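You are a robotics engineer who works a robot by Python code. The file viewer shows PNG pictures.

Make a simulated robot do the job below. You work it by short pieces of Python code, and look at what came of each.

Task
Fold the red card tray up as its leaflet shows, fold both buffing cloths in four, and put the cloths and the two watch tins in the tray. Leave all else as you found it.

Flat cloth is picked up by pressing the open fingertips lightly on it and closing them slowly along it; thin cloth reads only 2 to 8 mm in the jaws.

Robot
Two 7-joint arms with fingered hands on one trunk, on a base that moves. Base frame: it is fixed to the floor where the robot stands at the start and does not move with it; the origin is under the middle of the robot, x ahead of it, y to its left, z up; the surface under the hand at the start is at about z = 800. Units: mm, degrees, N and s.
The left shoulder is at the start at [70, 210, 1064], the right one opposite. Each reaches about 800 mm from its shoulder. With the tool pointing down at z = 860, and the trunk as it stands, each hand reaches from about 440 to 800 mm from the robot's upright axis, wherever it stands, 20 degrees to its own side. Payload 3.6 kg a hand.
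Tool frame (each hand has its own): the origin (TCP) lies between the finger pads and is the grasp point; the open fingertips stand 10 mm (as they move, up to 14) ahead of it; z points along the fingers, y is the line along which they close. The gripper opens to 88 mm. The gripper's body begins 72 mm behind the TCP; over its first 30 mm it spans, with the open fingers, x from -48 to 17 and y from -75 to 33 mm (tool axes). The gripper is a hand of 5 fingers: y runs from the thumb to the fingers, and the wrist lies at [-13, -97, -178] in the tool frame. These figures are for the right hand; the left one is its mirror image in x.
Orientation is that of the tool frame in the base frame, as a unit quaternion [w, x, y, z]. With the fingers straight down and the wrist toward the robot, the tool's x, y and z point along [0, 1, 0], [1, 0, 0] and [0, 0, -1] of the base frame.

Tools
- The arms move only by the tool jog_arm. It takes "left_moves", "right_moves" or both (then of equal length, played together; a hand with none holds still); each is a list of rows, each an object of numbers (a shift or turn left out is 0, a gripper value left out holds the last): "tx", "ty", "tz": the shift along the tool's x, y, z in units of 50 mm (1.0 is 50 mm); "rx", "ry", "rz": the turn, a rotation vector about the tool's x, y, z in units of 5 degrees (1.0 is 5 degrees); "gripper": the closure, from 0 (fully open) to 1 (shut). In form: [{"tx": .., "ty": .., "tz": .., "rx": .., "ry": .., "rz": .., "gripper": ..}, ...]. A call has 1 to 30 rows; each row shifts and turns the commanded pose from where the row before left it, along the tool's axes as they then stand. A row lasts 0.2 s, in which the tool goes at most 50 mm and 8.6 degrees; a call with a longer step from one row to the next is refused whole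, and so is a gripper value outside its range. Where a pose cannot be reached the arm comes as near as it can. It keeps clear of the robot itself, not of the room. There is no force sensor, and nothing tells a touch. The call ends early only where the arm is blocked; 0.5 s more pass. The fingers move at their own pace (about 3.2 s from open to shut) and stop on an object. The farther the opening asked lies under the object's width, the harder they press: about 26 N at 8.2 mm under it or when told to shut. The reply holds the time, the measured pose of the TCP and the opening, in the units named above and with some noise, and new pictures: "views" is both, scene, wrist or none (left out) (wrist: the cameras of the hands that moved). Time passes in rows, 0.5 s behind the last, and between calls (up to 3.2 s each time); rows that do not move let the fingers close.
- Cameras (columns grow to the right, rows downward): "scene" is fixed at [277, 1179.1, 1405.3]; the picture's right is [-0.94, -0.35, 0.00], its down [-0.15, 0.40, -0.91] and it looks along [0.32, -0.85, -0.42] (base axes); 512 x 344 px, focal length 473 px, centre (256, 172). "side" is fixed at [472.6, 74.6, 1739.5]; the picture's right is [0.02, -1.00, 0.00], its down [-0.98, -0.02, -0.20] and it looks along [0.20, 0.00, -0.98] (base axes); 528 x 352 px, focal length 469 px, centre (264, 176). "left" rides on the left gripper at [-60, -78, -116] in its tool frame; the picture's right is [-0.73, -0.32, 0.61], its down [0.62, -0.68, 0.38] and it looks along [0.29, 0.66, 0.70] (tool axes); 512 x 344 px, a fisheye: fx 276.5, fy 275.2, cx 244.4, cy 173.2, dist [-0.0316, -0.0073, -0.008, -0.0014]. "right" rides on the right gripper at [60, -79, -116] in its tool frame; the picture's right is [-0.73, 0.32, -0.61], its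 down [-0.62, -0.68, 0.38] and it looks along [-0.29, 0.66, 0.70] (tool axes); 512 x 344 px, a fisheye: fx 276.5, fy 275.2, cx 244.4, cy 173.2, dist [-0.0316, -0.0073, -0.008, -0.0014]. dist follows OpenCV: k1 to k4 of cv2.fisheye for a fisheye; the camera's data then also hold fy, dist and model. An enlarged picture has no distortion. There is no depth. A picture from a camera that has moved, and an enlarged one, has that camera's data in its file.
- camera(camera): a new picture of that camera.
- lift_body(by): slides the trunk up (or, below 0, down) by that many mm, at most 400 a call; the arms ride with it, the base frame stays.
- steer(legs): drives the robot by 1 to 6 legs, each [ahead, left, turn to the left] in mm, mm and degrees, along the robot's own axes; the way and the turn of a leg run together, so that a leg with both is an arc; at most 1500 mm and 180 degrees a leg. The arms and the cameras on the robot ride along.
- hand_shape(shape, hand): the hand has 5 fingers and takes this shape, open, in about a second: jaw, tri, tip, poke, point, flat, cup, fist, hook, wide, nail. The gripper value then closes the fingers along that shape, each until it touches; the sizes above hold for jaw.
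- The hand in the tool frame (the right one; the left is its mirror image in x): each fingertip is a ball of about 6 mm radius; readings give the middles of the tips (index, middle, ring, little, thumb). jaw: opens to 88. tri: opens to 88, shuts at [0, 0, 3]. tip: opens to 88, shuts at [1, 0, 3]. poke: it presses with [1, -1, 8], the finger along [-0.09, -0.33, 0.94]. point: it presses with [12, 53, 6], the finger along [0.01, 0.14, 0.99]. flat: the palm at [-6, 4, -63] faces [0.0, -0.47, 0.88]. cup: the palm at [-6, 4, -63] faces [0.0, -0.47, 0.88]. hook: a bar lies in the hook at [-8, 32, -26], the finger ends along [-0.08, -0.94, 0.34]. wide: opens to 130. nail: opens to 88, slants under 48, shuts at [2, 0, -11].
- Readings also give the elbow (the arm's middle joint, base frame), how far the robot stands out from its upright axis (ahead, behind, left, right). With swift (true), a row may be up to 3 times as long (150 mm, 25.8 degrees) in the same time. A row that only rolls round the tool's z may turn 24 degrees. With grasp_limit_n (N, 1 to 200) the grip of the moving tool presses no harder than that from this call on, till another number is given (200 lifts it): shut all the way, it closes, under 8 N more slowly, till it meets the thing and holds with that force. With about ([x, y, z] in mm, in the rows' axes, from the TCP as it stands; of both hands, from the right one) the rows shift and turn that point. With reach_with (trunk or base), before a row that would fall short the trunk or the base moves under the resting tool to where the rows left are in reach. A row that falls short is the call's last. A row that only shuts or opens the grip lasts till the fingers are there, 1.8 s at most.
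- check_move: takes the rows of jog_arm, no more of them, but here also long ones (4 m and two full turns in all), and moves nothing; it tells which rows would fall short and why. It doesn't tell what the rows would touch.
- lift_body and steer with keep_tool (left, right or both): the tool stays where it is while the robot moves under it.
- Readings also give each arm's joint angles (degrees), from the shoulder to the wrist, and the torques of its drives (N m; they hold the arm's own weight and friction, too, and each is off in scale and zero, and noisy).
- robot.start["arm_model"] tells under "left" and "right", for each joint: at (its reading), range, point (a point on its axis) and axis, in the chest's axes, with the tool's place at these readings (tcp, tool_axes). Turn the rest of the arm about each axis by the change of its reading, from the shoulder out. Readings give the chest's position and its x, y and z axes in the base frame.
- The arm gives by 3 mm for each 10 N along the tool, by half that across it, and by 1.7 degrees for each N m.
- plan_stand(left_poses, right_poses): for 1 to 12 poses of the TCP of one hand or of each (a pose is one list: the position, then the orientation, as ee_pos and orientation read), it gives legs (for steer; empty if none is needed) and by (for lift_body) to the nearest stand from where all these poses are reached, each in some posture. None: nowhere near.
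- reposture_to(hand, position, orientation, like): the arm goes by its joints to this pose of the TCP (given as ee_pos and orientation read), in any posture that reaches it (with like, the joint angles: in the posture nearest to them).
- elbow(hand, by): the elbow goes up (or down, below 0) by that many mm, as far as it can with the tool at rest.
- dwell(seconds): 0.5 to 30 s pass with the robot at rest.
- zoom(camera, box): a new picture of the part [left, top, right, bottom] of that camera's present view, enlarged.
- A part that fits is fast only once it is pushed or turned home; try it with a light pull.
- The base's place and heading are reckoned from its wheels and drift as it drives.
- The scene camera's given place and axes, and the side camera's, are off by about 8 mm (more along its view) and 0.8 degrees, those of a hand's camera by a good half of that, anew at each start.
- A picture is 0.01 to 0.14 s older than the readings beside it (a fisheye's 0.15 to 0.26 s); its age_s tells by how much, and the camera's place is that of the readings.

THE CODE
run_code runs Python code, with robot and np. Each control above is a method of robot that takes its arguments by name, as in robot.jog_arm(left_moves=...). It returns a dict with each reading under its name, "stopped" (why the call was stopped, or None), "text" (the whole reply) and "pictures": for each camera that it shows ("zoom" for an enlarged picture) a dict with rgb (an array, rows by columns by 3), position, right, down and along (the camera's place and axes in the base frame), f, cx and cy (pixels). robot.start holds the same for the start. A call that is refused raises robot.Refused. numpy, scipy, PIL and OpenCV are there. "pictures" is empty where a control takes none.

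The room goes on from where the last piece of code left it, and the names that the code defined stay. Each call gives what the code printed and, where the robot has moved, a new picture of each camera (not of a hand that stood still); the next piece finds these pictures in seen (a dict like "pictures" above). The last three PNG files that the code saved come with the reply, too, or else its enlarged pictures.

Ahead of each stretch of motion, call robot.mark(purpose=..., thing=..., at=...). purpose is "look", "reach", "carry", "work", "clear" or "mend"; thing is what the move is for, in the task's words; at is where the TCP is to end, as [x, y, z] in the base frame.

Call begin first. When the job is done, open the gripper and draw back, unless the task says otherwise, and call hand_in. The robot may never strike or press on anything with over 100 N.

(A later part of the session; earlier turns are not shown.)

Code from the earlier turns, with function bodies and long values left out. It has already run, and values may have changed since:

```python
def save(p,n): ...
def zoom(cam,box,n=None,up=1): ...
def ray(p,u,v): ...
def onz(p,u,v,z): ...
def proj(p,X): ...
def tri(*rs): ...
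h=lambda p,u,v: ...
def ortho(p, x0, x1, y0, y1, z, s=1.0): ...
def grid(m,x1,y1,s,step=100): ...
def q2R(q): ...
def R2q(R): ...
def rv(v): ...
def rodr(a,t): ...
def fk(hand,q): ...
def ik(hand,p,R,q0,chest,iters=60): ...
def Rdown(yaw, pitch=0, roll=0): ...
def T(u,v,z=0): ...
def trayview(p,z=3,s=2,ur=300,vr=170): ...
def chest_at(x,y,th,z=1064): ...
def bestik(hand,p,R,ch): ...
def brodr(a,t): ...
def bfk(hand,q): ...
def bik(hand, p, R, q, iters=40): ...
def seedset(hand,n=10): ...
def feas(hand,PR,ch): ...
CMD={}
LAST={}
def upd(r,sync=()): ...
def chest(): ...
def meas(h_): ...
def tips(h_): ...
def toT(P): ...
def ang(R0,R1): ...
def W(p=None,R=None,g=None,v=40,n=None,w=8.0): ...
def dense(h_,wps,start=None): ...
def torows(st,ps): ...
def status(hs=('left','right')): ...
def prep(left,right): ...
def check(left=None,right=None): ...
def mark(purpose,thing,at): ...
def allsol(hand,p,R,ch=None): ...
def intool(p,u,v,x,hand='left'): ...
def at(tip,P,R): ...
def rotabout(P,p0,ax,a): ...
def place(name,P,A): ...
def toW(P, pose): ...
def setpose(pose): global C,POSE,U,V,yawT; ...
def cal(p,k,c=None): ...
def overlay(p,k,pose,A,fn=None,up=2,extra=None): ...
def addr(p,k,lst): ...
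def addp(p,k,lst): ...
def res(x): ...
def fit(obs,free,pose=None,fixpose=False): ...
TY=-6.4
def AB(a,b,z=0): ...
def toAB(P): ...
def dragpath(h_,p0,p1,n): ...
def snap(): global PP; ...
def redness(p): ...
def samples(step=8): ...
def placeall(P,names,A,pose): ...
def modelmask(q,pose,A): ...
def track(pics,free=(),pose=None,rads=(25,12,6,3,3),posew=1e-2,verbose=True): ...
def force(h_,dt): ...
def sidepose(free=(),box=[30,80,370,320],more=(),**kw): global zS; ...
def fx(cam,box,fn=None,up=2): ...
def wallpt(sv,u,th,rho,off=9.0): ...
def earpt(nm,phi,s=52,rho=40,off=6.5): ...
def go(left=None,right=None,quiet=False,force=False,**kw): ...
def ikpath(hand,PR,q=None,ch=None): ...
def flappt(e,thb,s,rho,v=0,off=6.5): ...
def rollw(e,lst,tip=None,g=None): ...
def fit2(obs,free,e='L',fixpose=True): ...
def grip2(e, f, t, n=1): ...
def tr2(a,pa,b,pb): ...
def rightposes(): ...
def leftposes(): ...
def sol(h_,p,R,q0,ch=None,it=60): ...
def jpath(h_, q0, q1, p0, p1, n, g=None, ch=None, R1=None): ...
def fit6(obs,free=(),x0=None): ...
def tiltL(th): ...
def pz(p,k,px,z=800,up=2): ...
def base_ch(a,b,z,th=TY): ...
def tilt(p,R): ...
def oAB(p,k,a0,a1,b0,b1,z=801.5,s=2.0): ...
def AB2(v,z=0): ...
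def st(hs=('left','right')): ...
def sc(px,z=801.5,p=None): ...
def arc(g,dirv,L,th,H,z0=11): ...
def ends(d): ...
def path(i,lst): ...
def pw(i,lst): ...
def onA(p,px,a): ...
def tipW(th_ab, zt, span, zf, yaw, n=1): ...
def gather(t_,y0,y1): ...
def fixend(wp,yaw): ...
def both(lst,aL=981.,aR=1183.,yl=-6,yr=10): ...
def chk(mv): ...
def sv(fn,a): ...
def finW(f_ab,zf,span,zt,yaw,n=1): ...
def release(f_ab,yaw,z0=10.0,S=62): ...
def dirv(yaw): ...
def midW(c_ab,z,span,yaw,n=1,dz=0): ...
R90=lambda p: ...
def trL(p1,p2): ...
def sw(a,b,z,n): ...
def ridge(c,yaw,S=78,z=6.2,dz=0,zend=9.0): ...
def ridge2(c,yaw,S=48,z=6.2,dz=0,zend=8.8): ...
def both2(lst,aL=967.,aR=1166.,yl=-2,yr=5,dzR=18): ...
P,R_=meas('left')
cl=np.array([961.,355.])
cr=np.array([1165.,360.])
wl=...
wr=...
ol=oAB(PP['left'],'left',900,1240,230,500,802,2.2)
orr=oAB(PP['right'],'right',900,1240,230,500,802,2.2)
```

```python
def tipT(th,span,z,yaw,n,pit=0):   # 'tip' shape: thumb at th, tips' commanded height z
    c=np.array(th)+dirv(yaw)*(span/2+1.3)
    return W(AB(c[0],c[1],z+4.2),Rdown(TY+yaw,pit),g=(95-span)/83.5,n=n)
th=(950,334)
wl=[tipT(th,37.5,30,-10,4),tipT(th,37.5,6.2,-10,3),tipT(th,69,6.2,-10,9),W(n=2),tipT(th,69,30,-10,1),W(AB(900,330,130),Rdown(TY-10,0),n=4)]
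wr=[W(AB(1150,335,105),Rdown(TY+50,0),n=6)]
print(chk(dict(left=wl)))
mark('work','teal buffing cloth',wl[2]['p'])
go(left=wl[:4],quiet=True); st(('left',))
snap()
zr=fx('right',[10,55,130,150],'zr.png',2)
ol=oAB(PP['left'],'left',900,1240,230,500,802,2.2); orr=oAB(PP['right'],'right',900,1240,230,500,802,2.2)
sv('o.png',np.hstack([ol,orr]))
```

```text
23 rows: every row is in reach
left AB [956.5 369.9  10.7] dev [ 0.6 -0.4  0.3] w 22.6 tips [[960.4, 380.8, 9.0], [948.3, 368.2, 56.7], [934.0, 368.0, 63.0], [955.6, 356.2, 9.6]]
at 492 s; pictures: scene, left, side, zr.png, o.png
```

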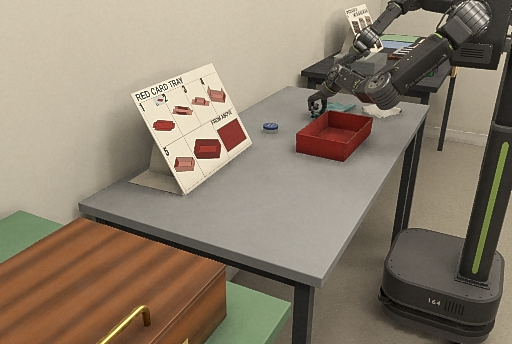

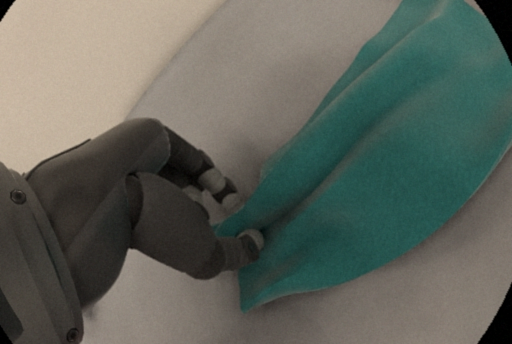

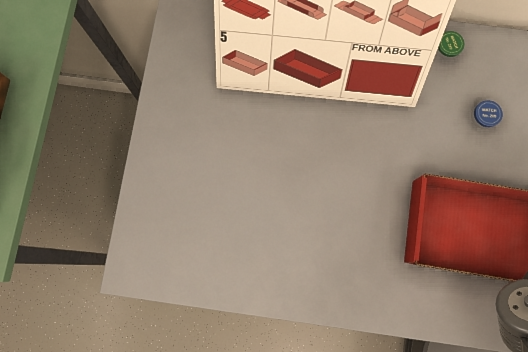

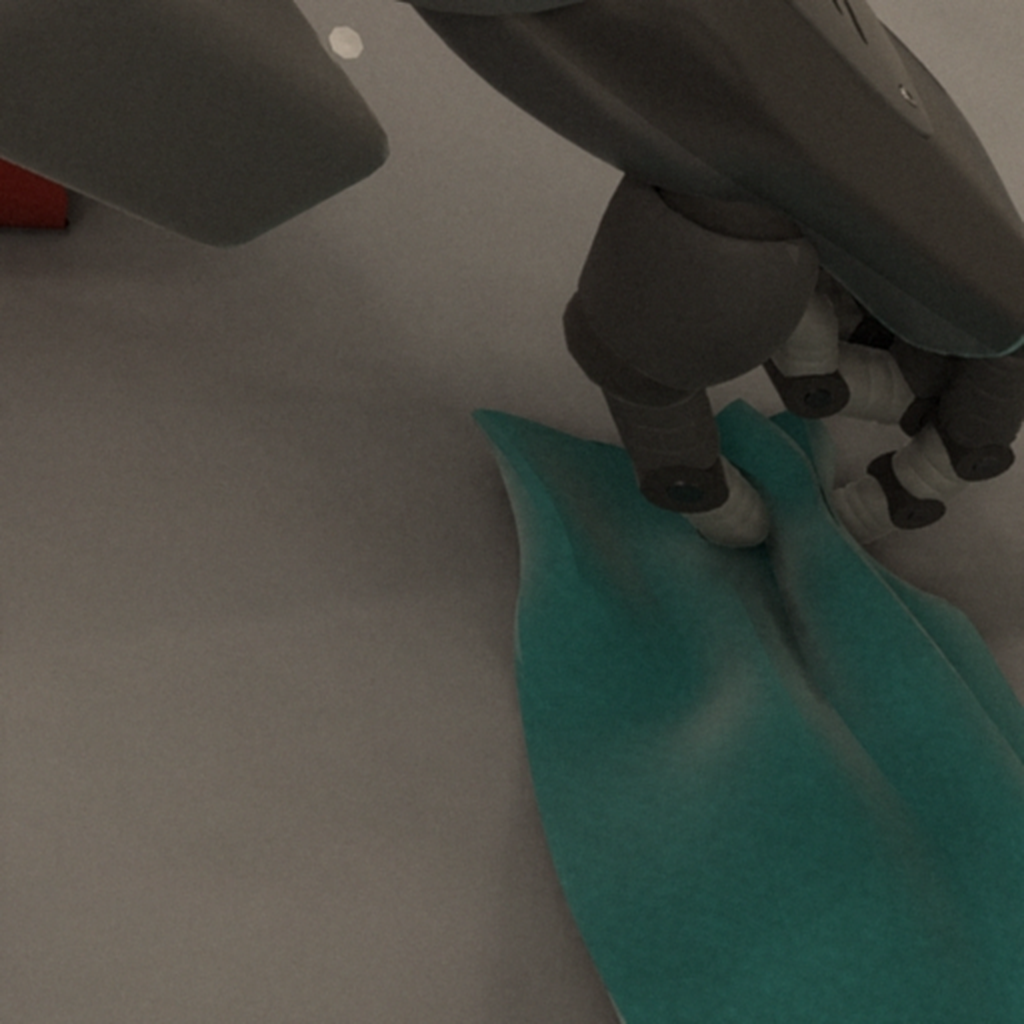

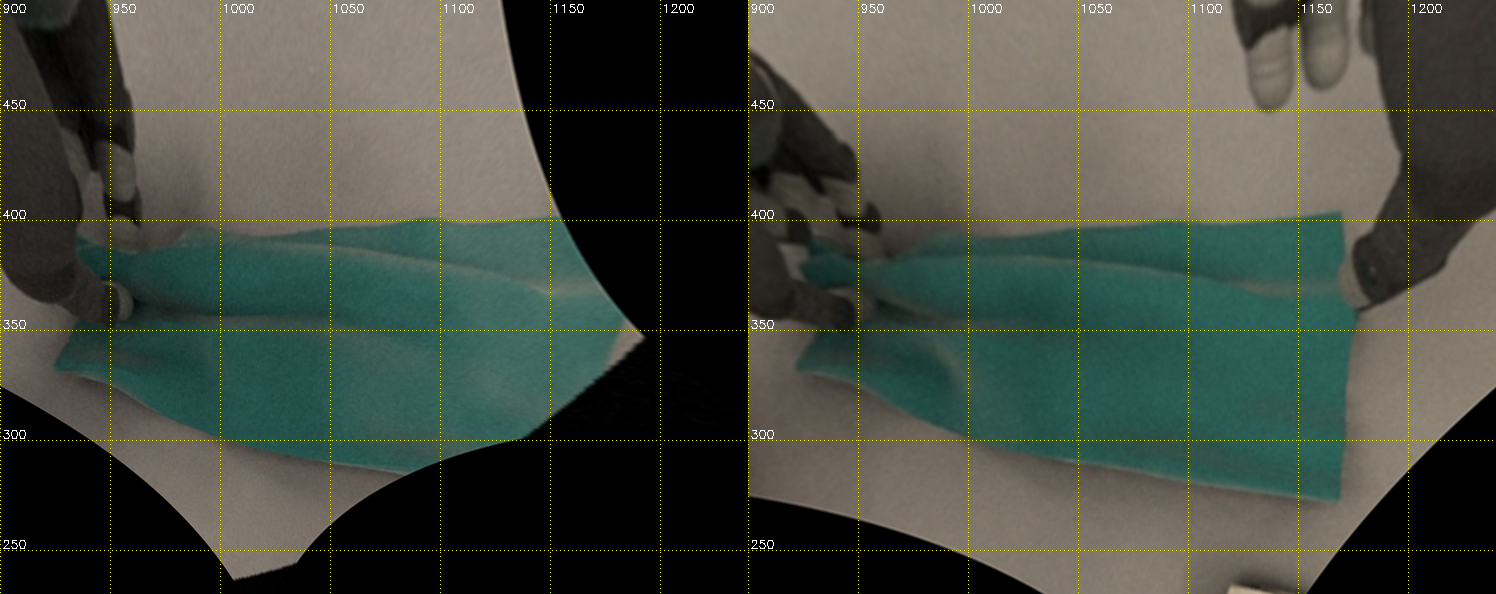

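```python
print(CMD['left'][2],[w['g'] for w in wl])
r=robot.camera(camera='left'); print(r['text'][:900])
zl=fx('left',[180,150,330,320],'zl.png',2)
```

```text
0.31137724550898205 [0.688622754491018, 0.688622754491018, 0.31137724550898205, None, 0.31137724550898205, None]
taken
at 492 s; pictures: zl.png
```

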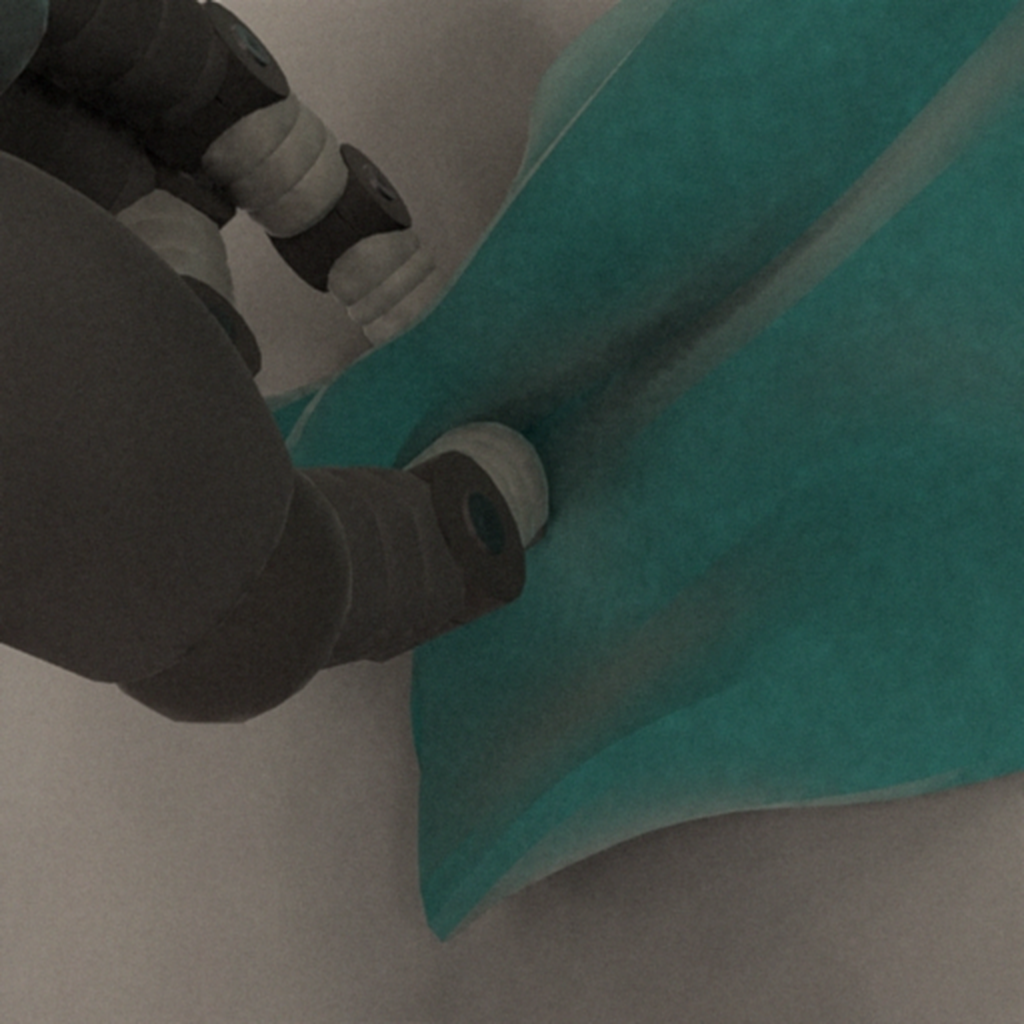

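```python
p0=CMD['left'][0].copy()
mark('mend','teal buffing cloth',p0+[0,0,60])
go(left=[W(p0+[0,0,2.0],n=2),W(n=2),W(p0+[0,0,4],n=2),W(n=1)],quiet=True); st(('left',))
go(left=[W(p0+[0,0,25],n=1),W(AB(945,360,75),n=2)],quiet=True); st(('left',))
snap()
zr=fx('right',[10,55,150,170],'zr.png',2)
zc=fx('scene',[290,80,365,130],'zc.png',2)
ol=oAB(PP['left'],'left',900,1240,230,500,802,2.2); orr=oAB(PP['right'],'right',900,1240,230,500,802,2.2)
sv('o.png',np.hstack([ol,orr]))
```

```text
left AB [957.2 369.7  13.1] dev [ 0.3 -1.  -1.3] w 18.3 tips [[959.2, 384.6, 10.0], [949.4, 368.0, 53.7], [935.7, 367.7, 61.7], [954.0, 355.1, 11.3]]
left AB [945.2 360.5  73.6] dev [ 0.5 -0.3 -1.4] w 58.3 tips [[951.5, 395.8, 70.3], [937.3, 358.8, 112.8], [923.3, 358.0, 120.8], [938.8, 325.2, 70.5]]
at 495 s; pictures: scene, left, side, zr.png, zc.png, o.png
```

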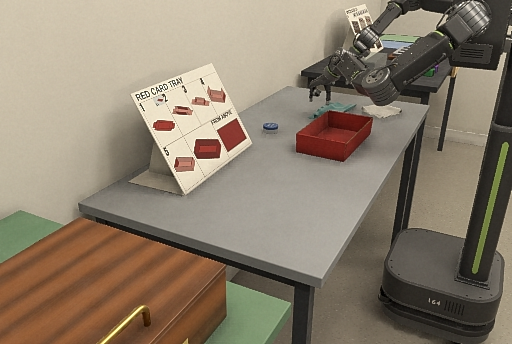

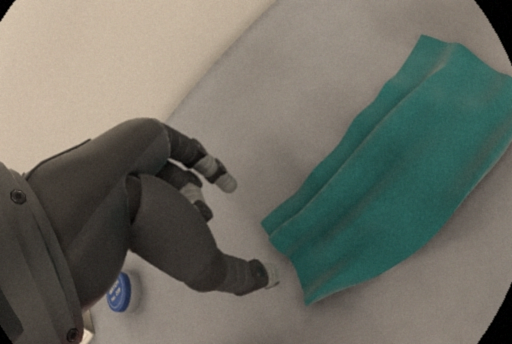

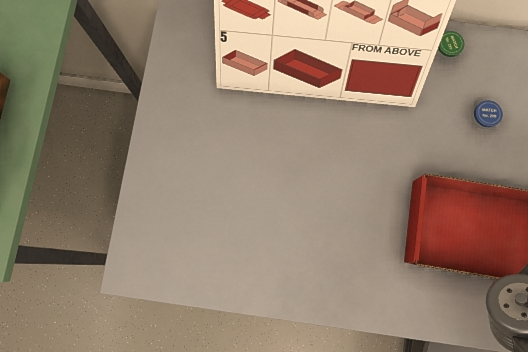

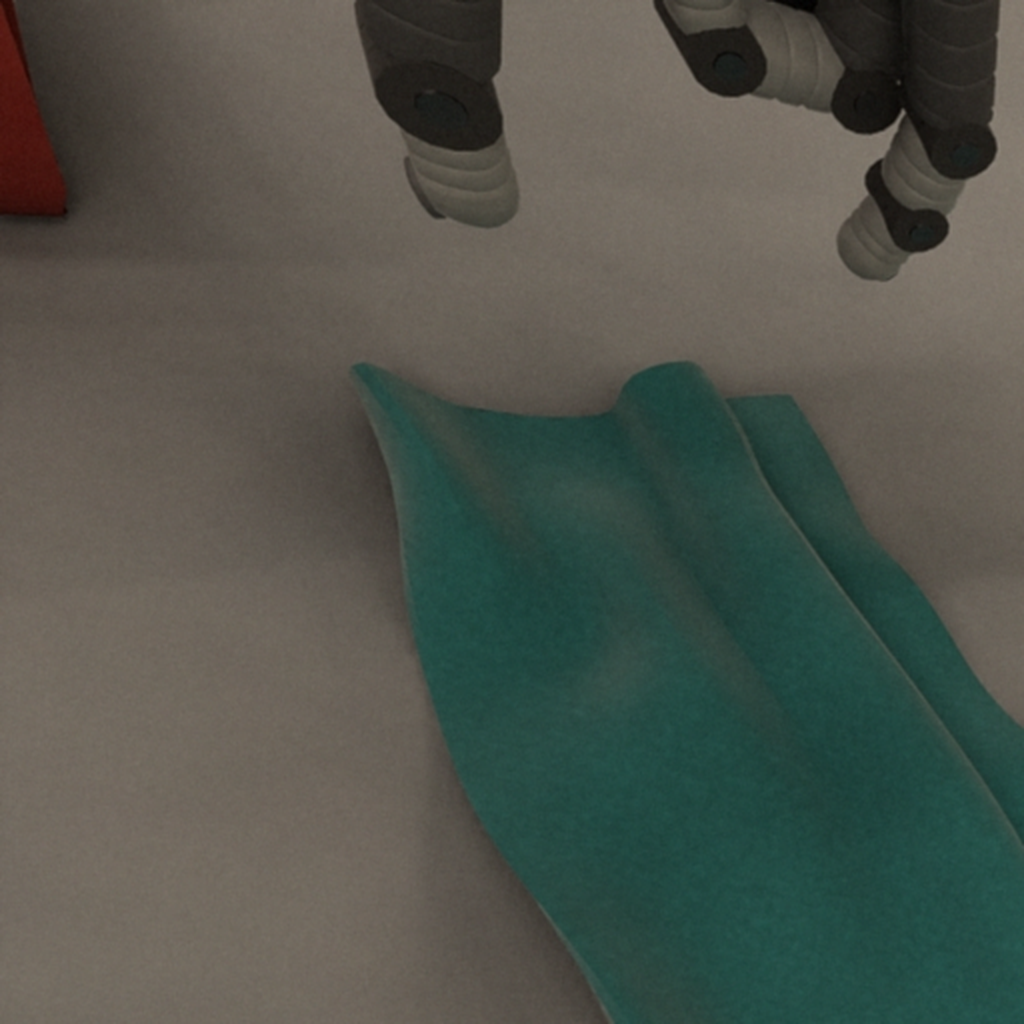

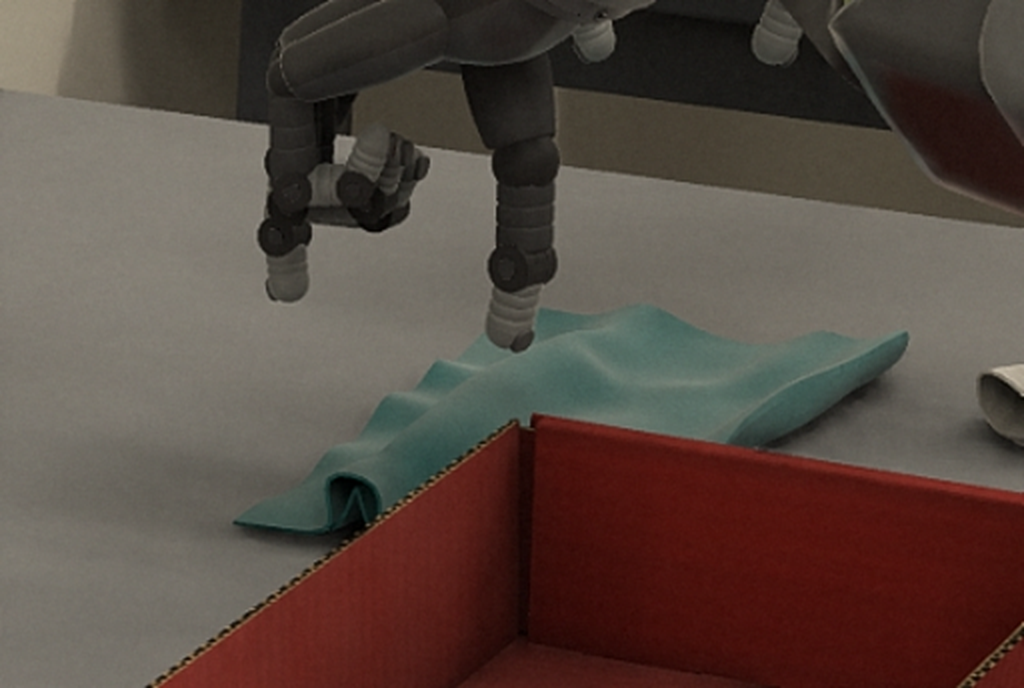

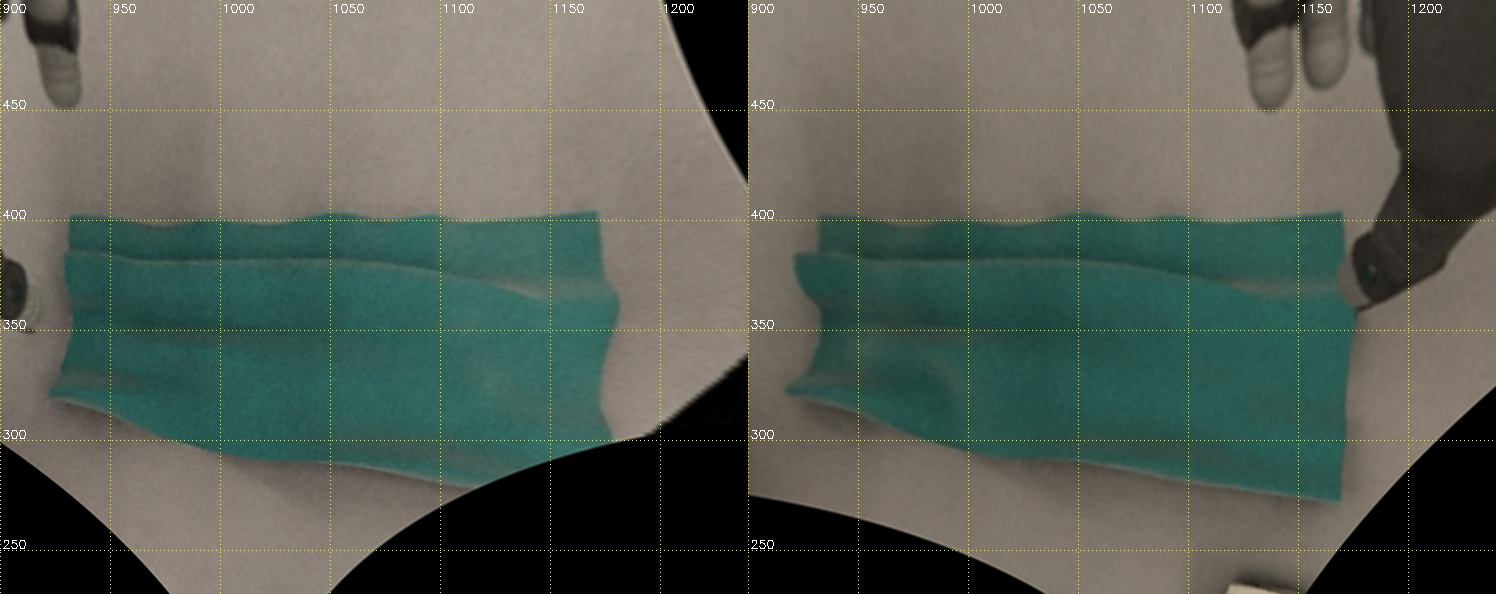

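```python
Rs=Rdown(TY-10,-12); P,R_=meas('left'); idx=((tips('left')-P)@R_)[0]; print(idx)
def sw(a,b,z,n): return W(at(idx,AB(a,b,z+1.3),Rs),Rs,n=n)
wl=[sw(956,346,26,3),sw(956,346,6.6,2),W(n=1),sw(953,311,6.6,6),W(n=1),sw(953,311,28,1),W(AB(905,310,130),Rdown(TY-10,0),n=4)]
print(chk(dict(left=wl)))
mark('mend','teal buffing cloth',wl[3]['p'])
go(left=wl,quiet=True); st(('left',))
snap()
zc=fx('scene',[290,80,365,130],'zc.png',2)
ol=oAB(PP['left'],'left',900,1240,230,500,802,2.2); orr=oAB(PP['right'],'right',900,1240,230,500,802,2.2)
sv('o.png',np.hstack([ol,orr]))
```

```text
[-0.2 35.9  3.3]
18 rows: every row is in reach
left AB [905.2 310.7 129.1] dev [ 0.7 -0.3 -0.9] w 62.3 tips [[911.5, 346.1, 125.7], [897.4, 309.2, 168.3], [883.4, 308.4, 176.4], [898.0, 274.4, 126.6]]
at 499 s; pictures: scene, left, side, zc.png, o.png
```

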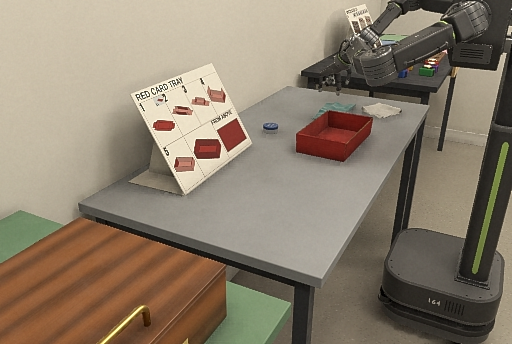

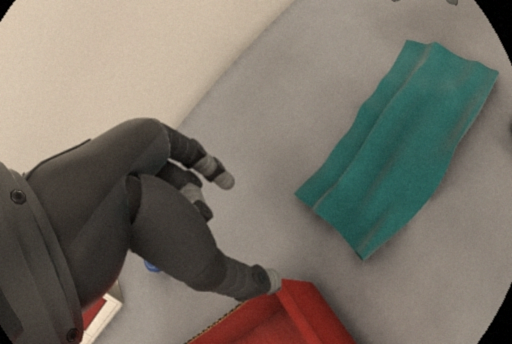

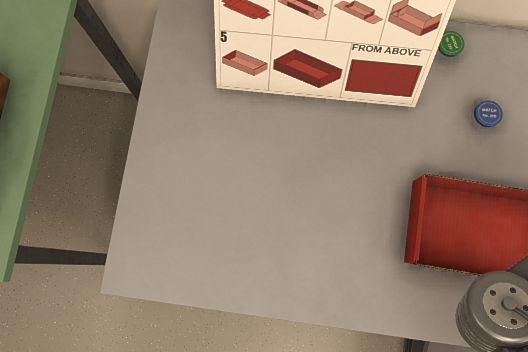

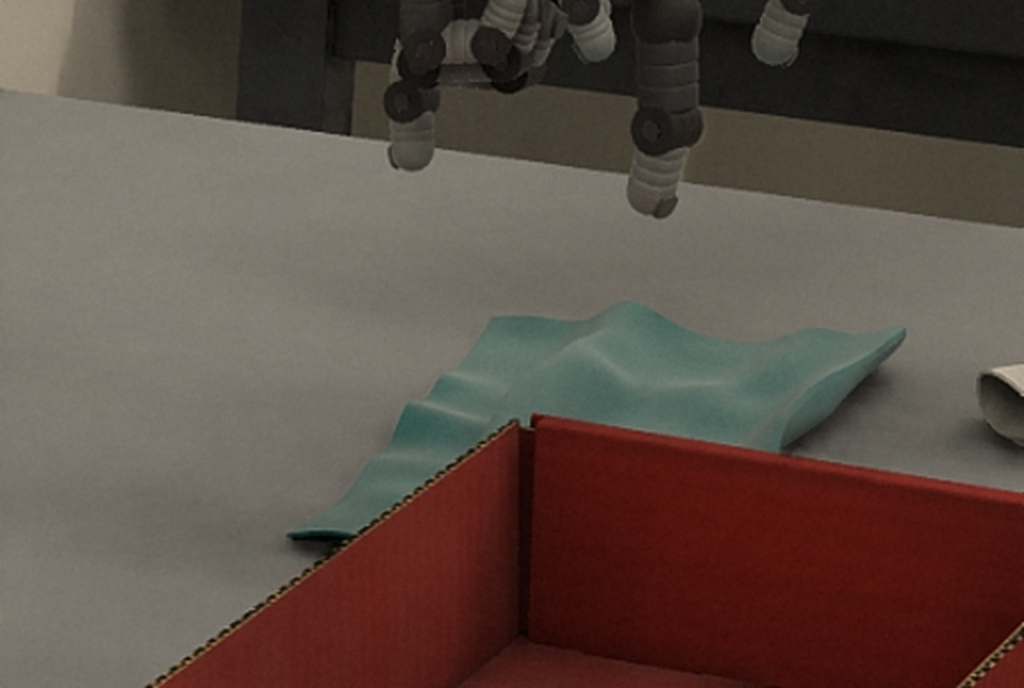

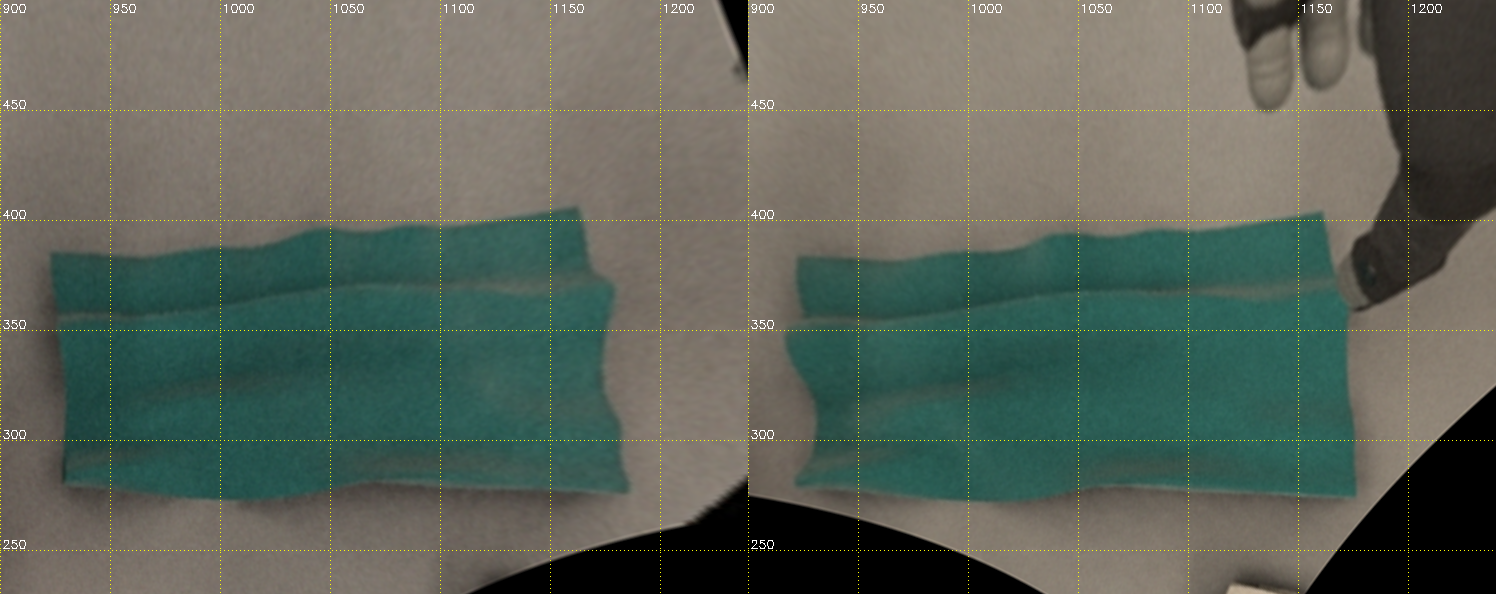

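```python
c2=np.array([1047.,333.]); y2=92
wr=[midW(c2,40,72,y2,9),midW(c2,14,72,y2,2),midW(c2,6.2,72,y2,2),midW(c2,6.2,44,y2,7)]
print(chk(dict(right=wr)))
mark('reach','teal buffing cloth',AB(*c2,9))
go(right=wr,quiet=True); st(('right',))
snap()
zc=fx('scene',[290,80,365,130],'zc.png',2)
zl=fx('left',[290,30,512,270],'zl.png',2)
ol=oAB(PP['left'],'left',900,1240,230,500,802,2.2); orr=oAB(PP['right'],'right',900,1240,230,500,802,2.2)
sv('o.png',np.hstack([ol,orr]))
```

```text
21 rows: every row is in reach
right AB [1044.6  333.2   11.5] dev [0.5 2.4 3.1] w 32.5 tips [[1021.4, 327.5, 7.9], [1021.9, 341.4, 8.0], [1021.5, 355.4, 10.8], [1067.2, 333.7, 9.0]]
at 504 s; pictures: scene, right, side, zc.png, zl.png, o.png
```

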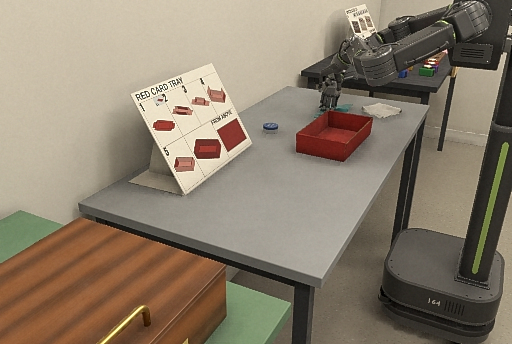

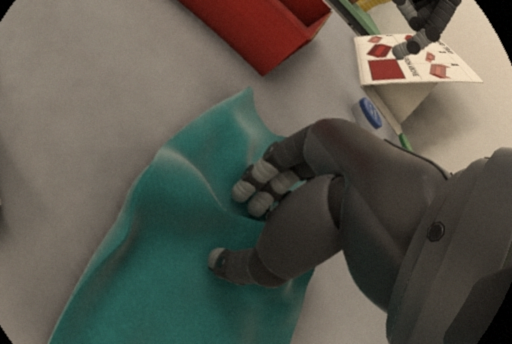

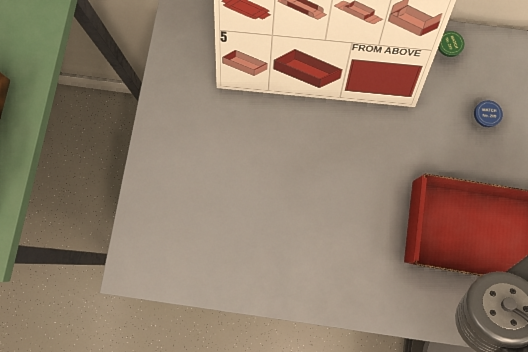

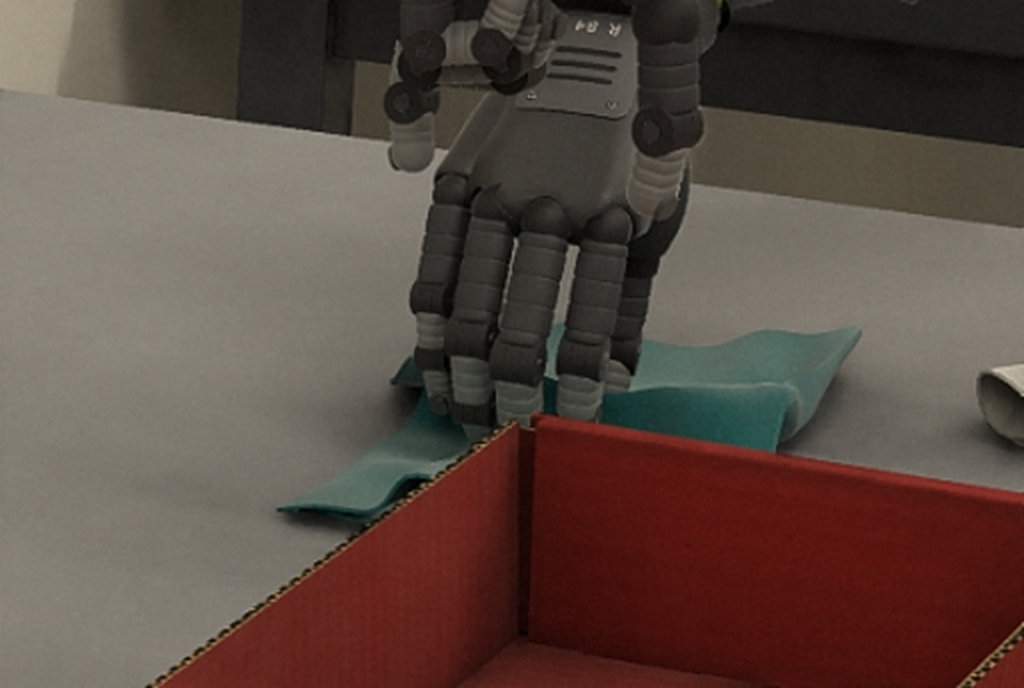

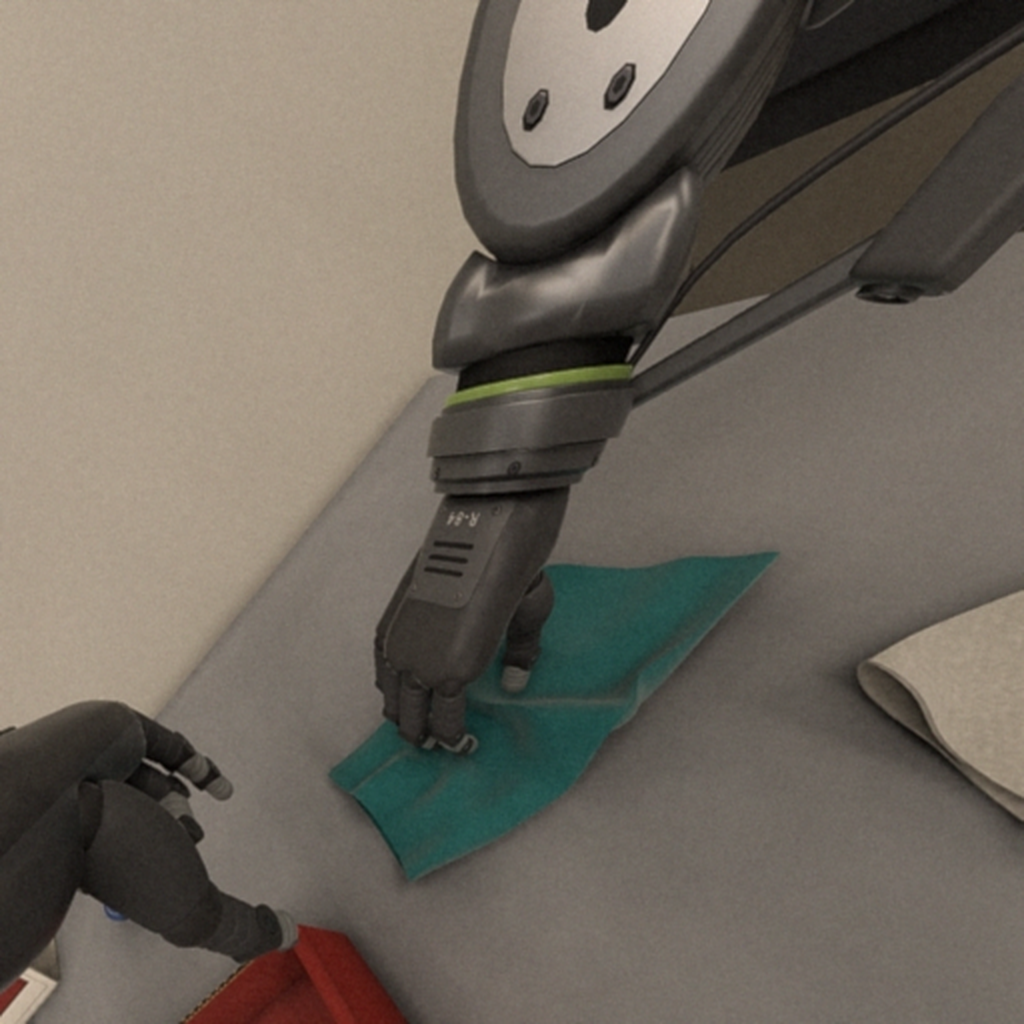

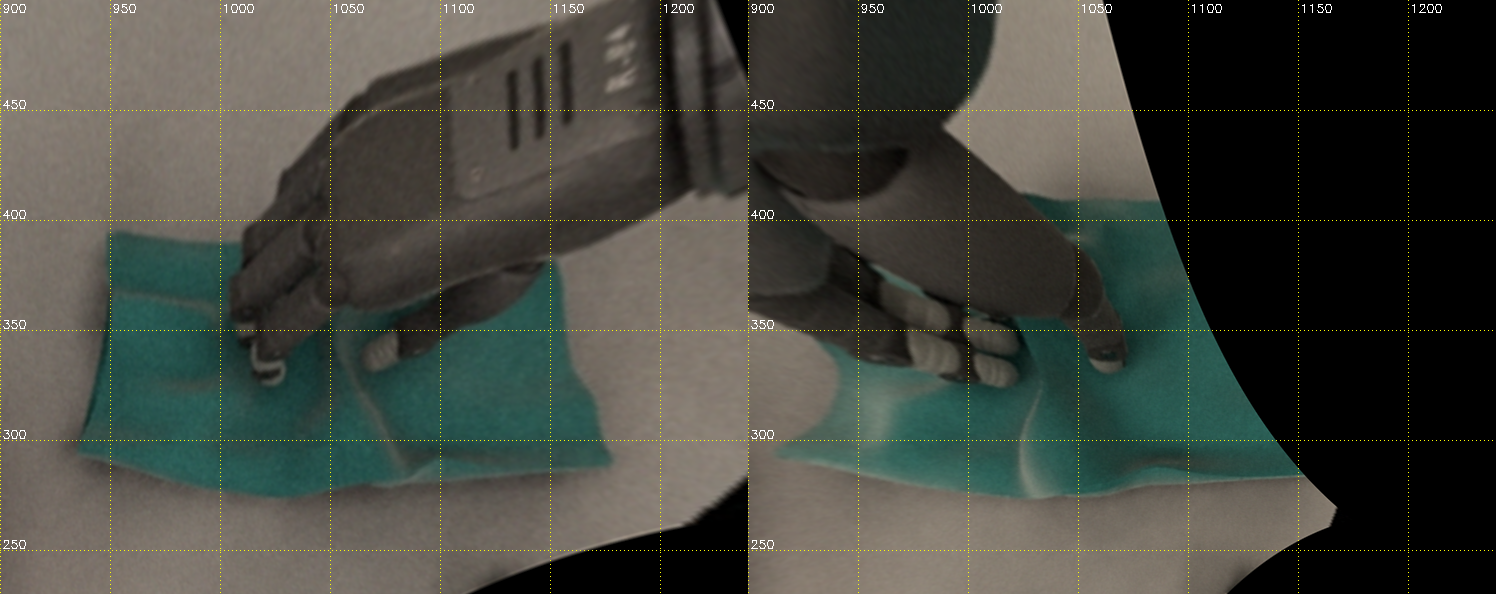

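```python
mark('work','teal buffing cloth',AB(*c2,55))
go(right=[midW(c2,6.6,20,y2,6),W(AB(*c2,9.0),Rdown(TY+y2,1),g=1.0,n=3),W(n=2),W(AB(*c2,22),n=2),W(AB(*c2,55),n=3)],quiet=True); st(('right',))
snap()
zc=fx('scene',[290,75,365,125],'zc.png',2)
zl=fx('left',[290,30,512,270],'zl.png',2)
```

```text
right AB [1045.7  333.6   54. ] dev [ 0.8  1.2 -1. ] w 2.5 tips [[1033.6, 330.7, 50.1], [1040.0, 343.1, 50.5], [1042.8, 357.1, 52.5], [1047.0, 329.3, 55.6]]
at 508 s; pictures: scene, right, side, zc.png, zl.png
```

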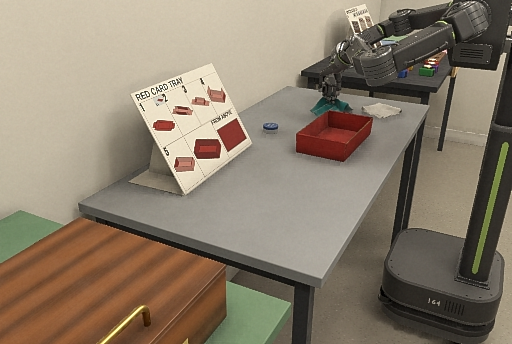

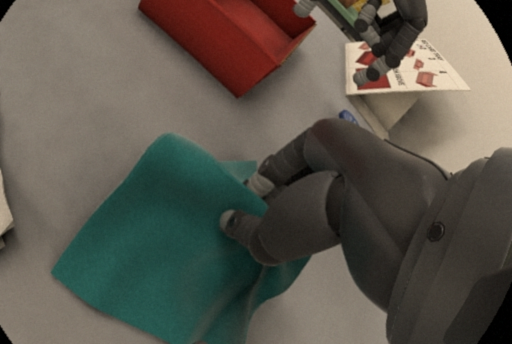

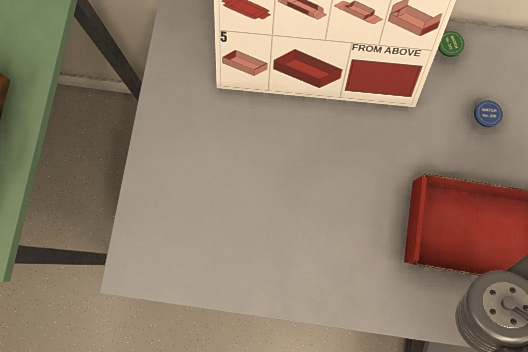

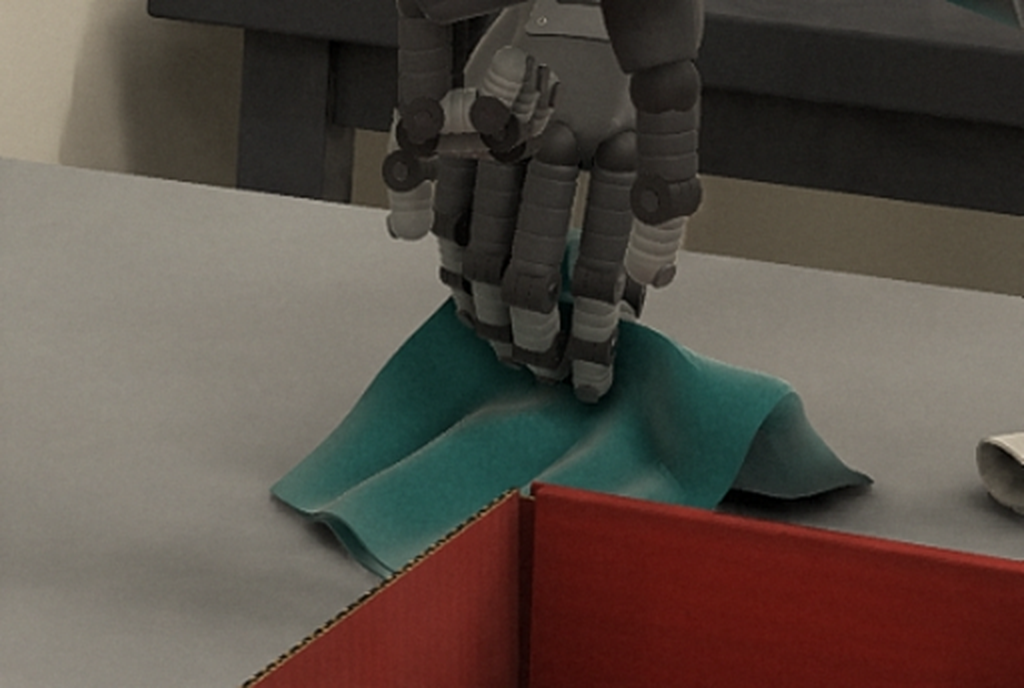

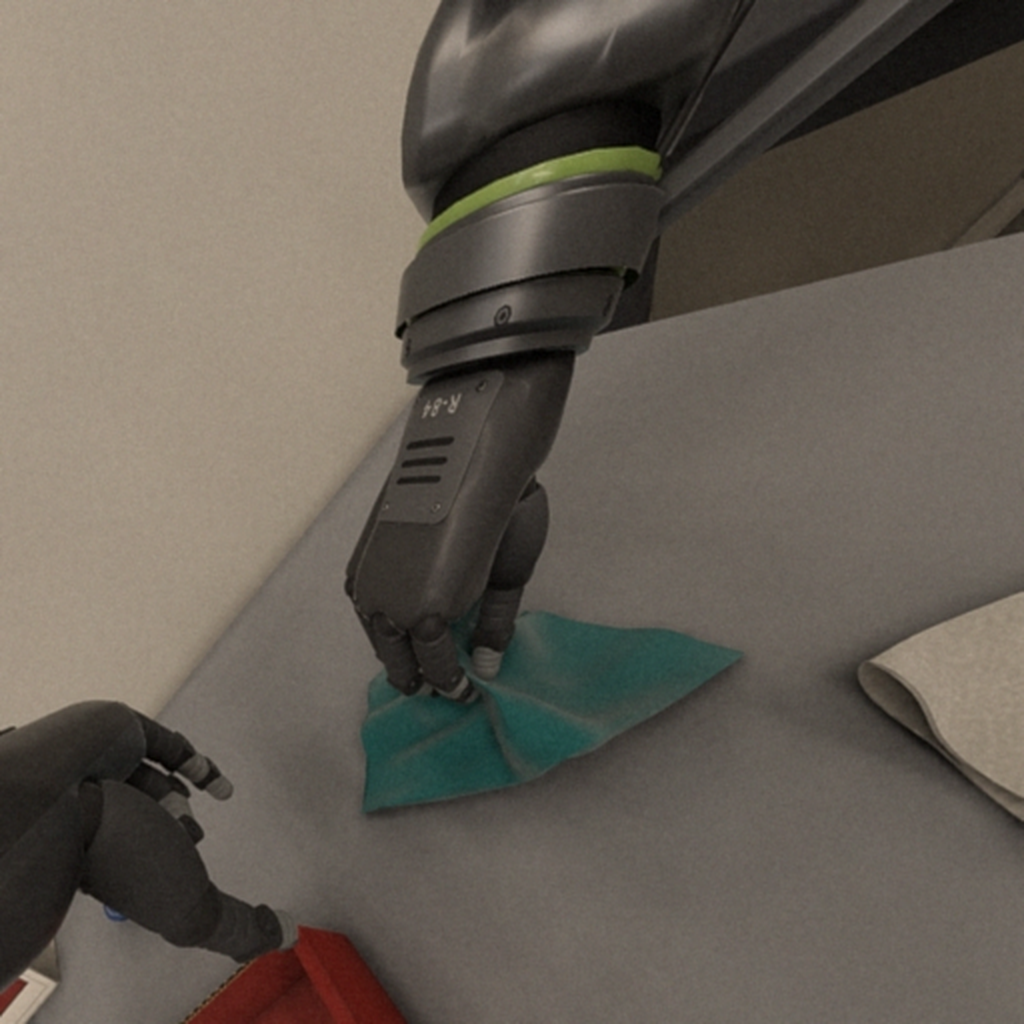

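```python
mark('work','teal buffing cloth',AB(1040,333,135))
go(right=[W(AB(1045,333,100),n=2),W(AB(1040,333,135),Rdown(TY+90,5),n=2)],quiet=True); st(('right',))
snap()
zc=fx('scene',[285,60,375,125],'zc.png',2)
zl=fx('left',[300,20,512,250],'zl.png',2)
zr=fx('right',[110,110,350,344],'zr.png',2)
```

```text
right AB [1038.4  333.5  134.6] dev [ 0.7  1.5 -0.4] w 1.6 tips [[1025.6, 328.5, 131.1], [1032.9, 342.9, 132.2], [1038.1, 357.1, 134.1], [1038.1, 328.4, 134.4]]
at 511 s; pictures: scene, right, side, zc.png, zl.png, zr.png
```

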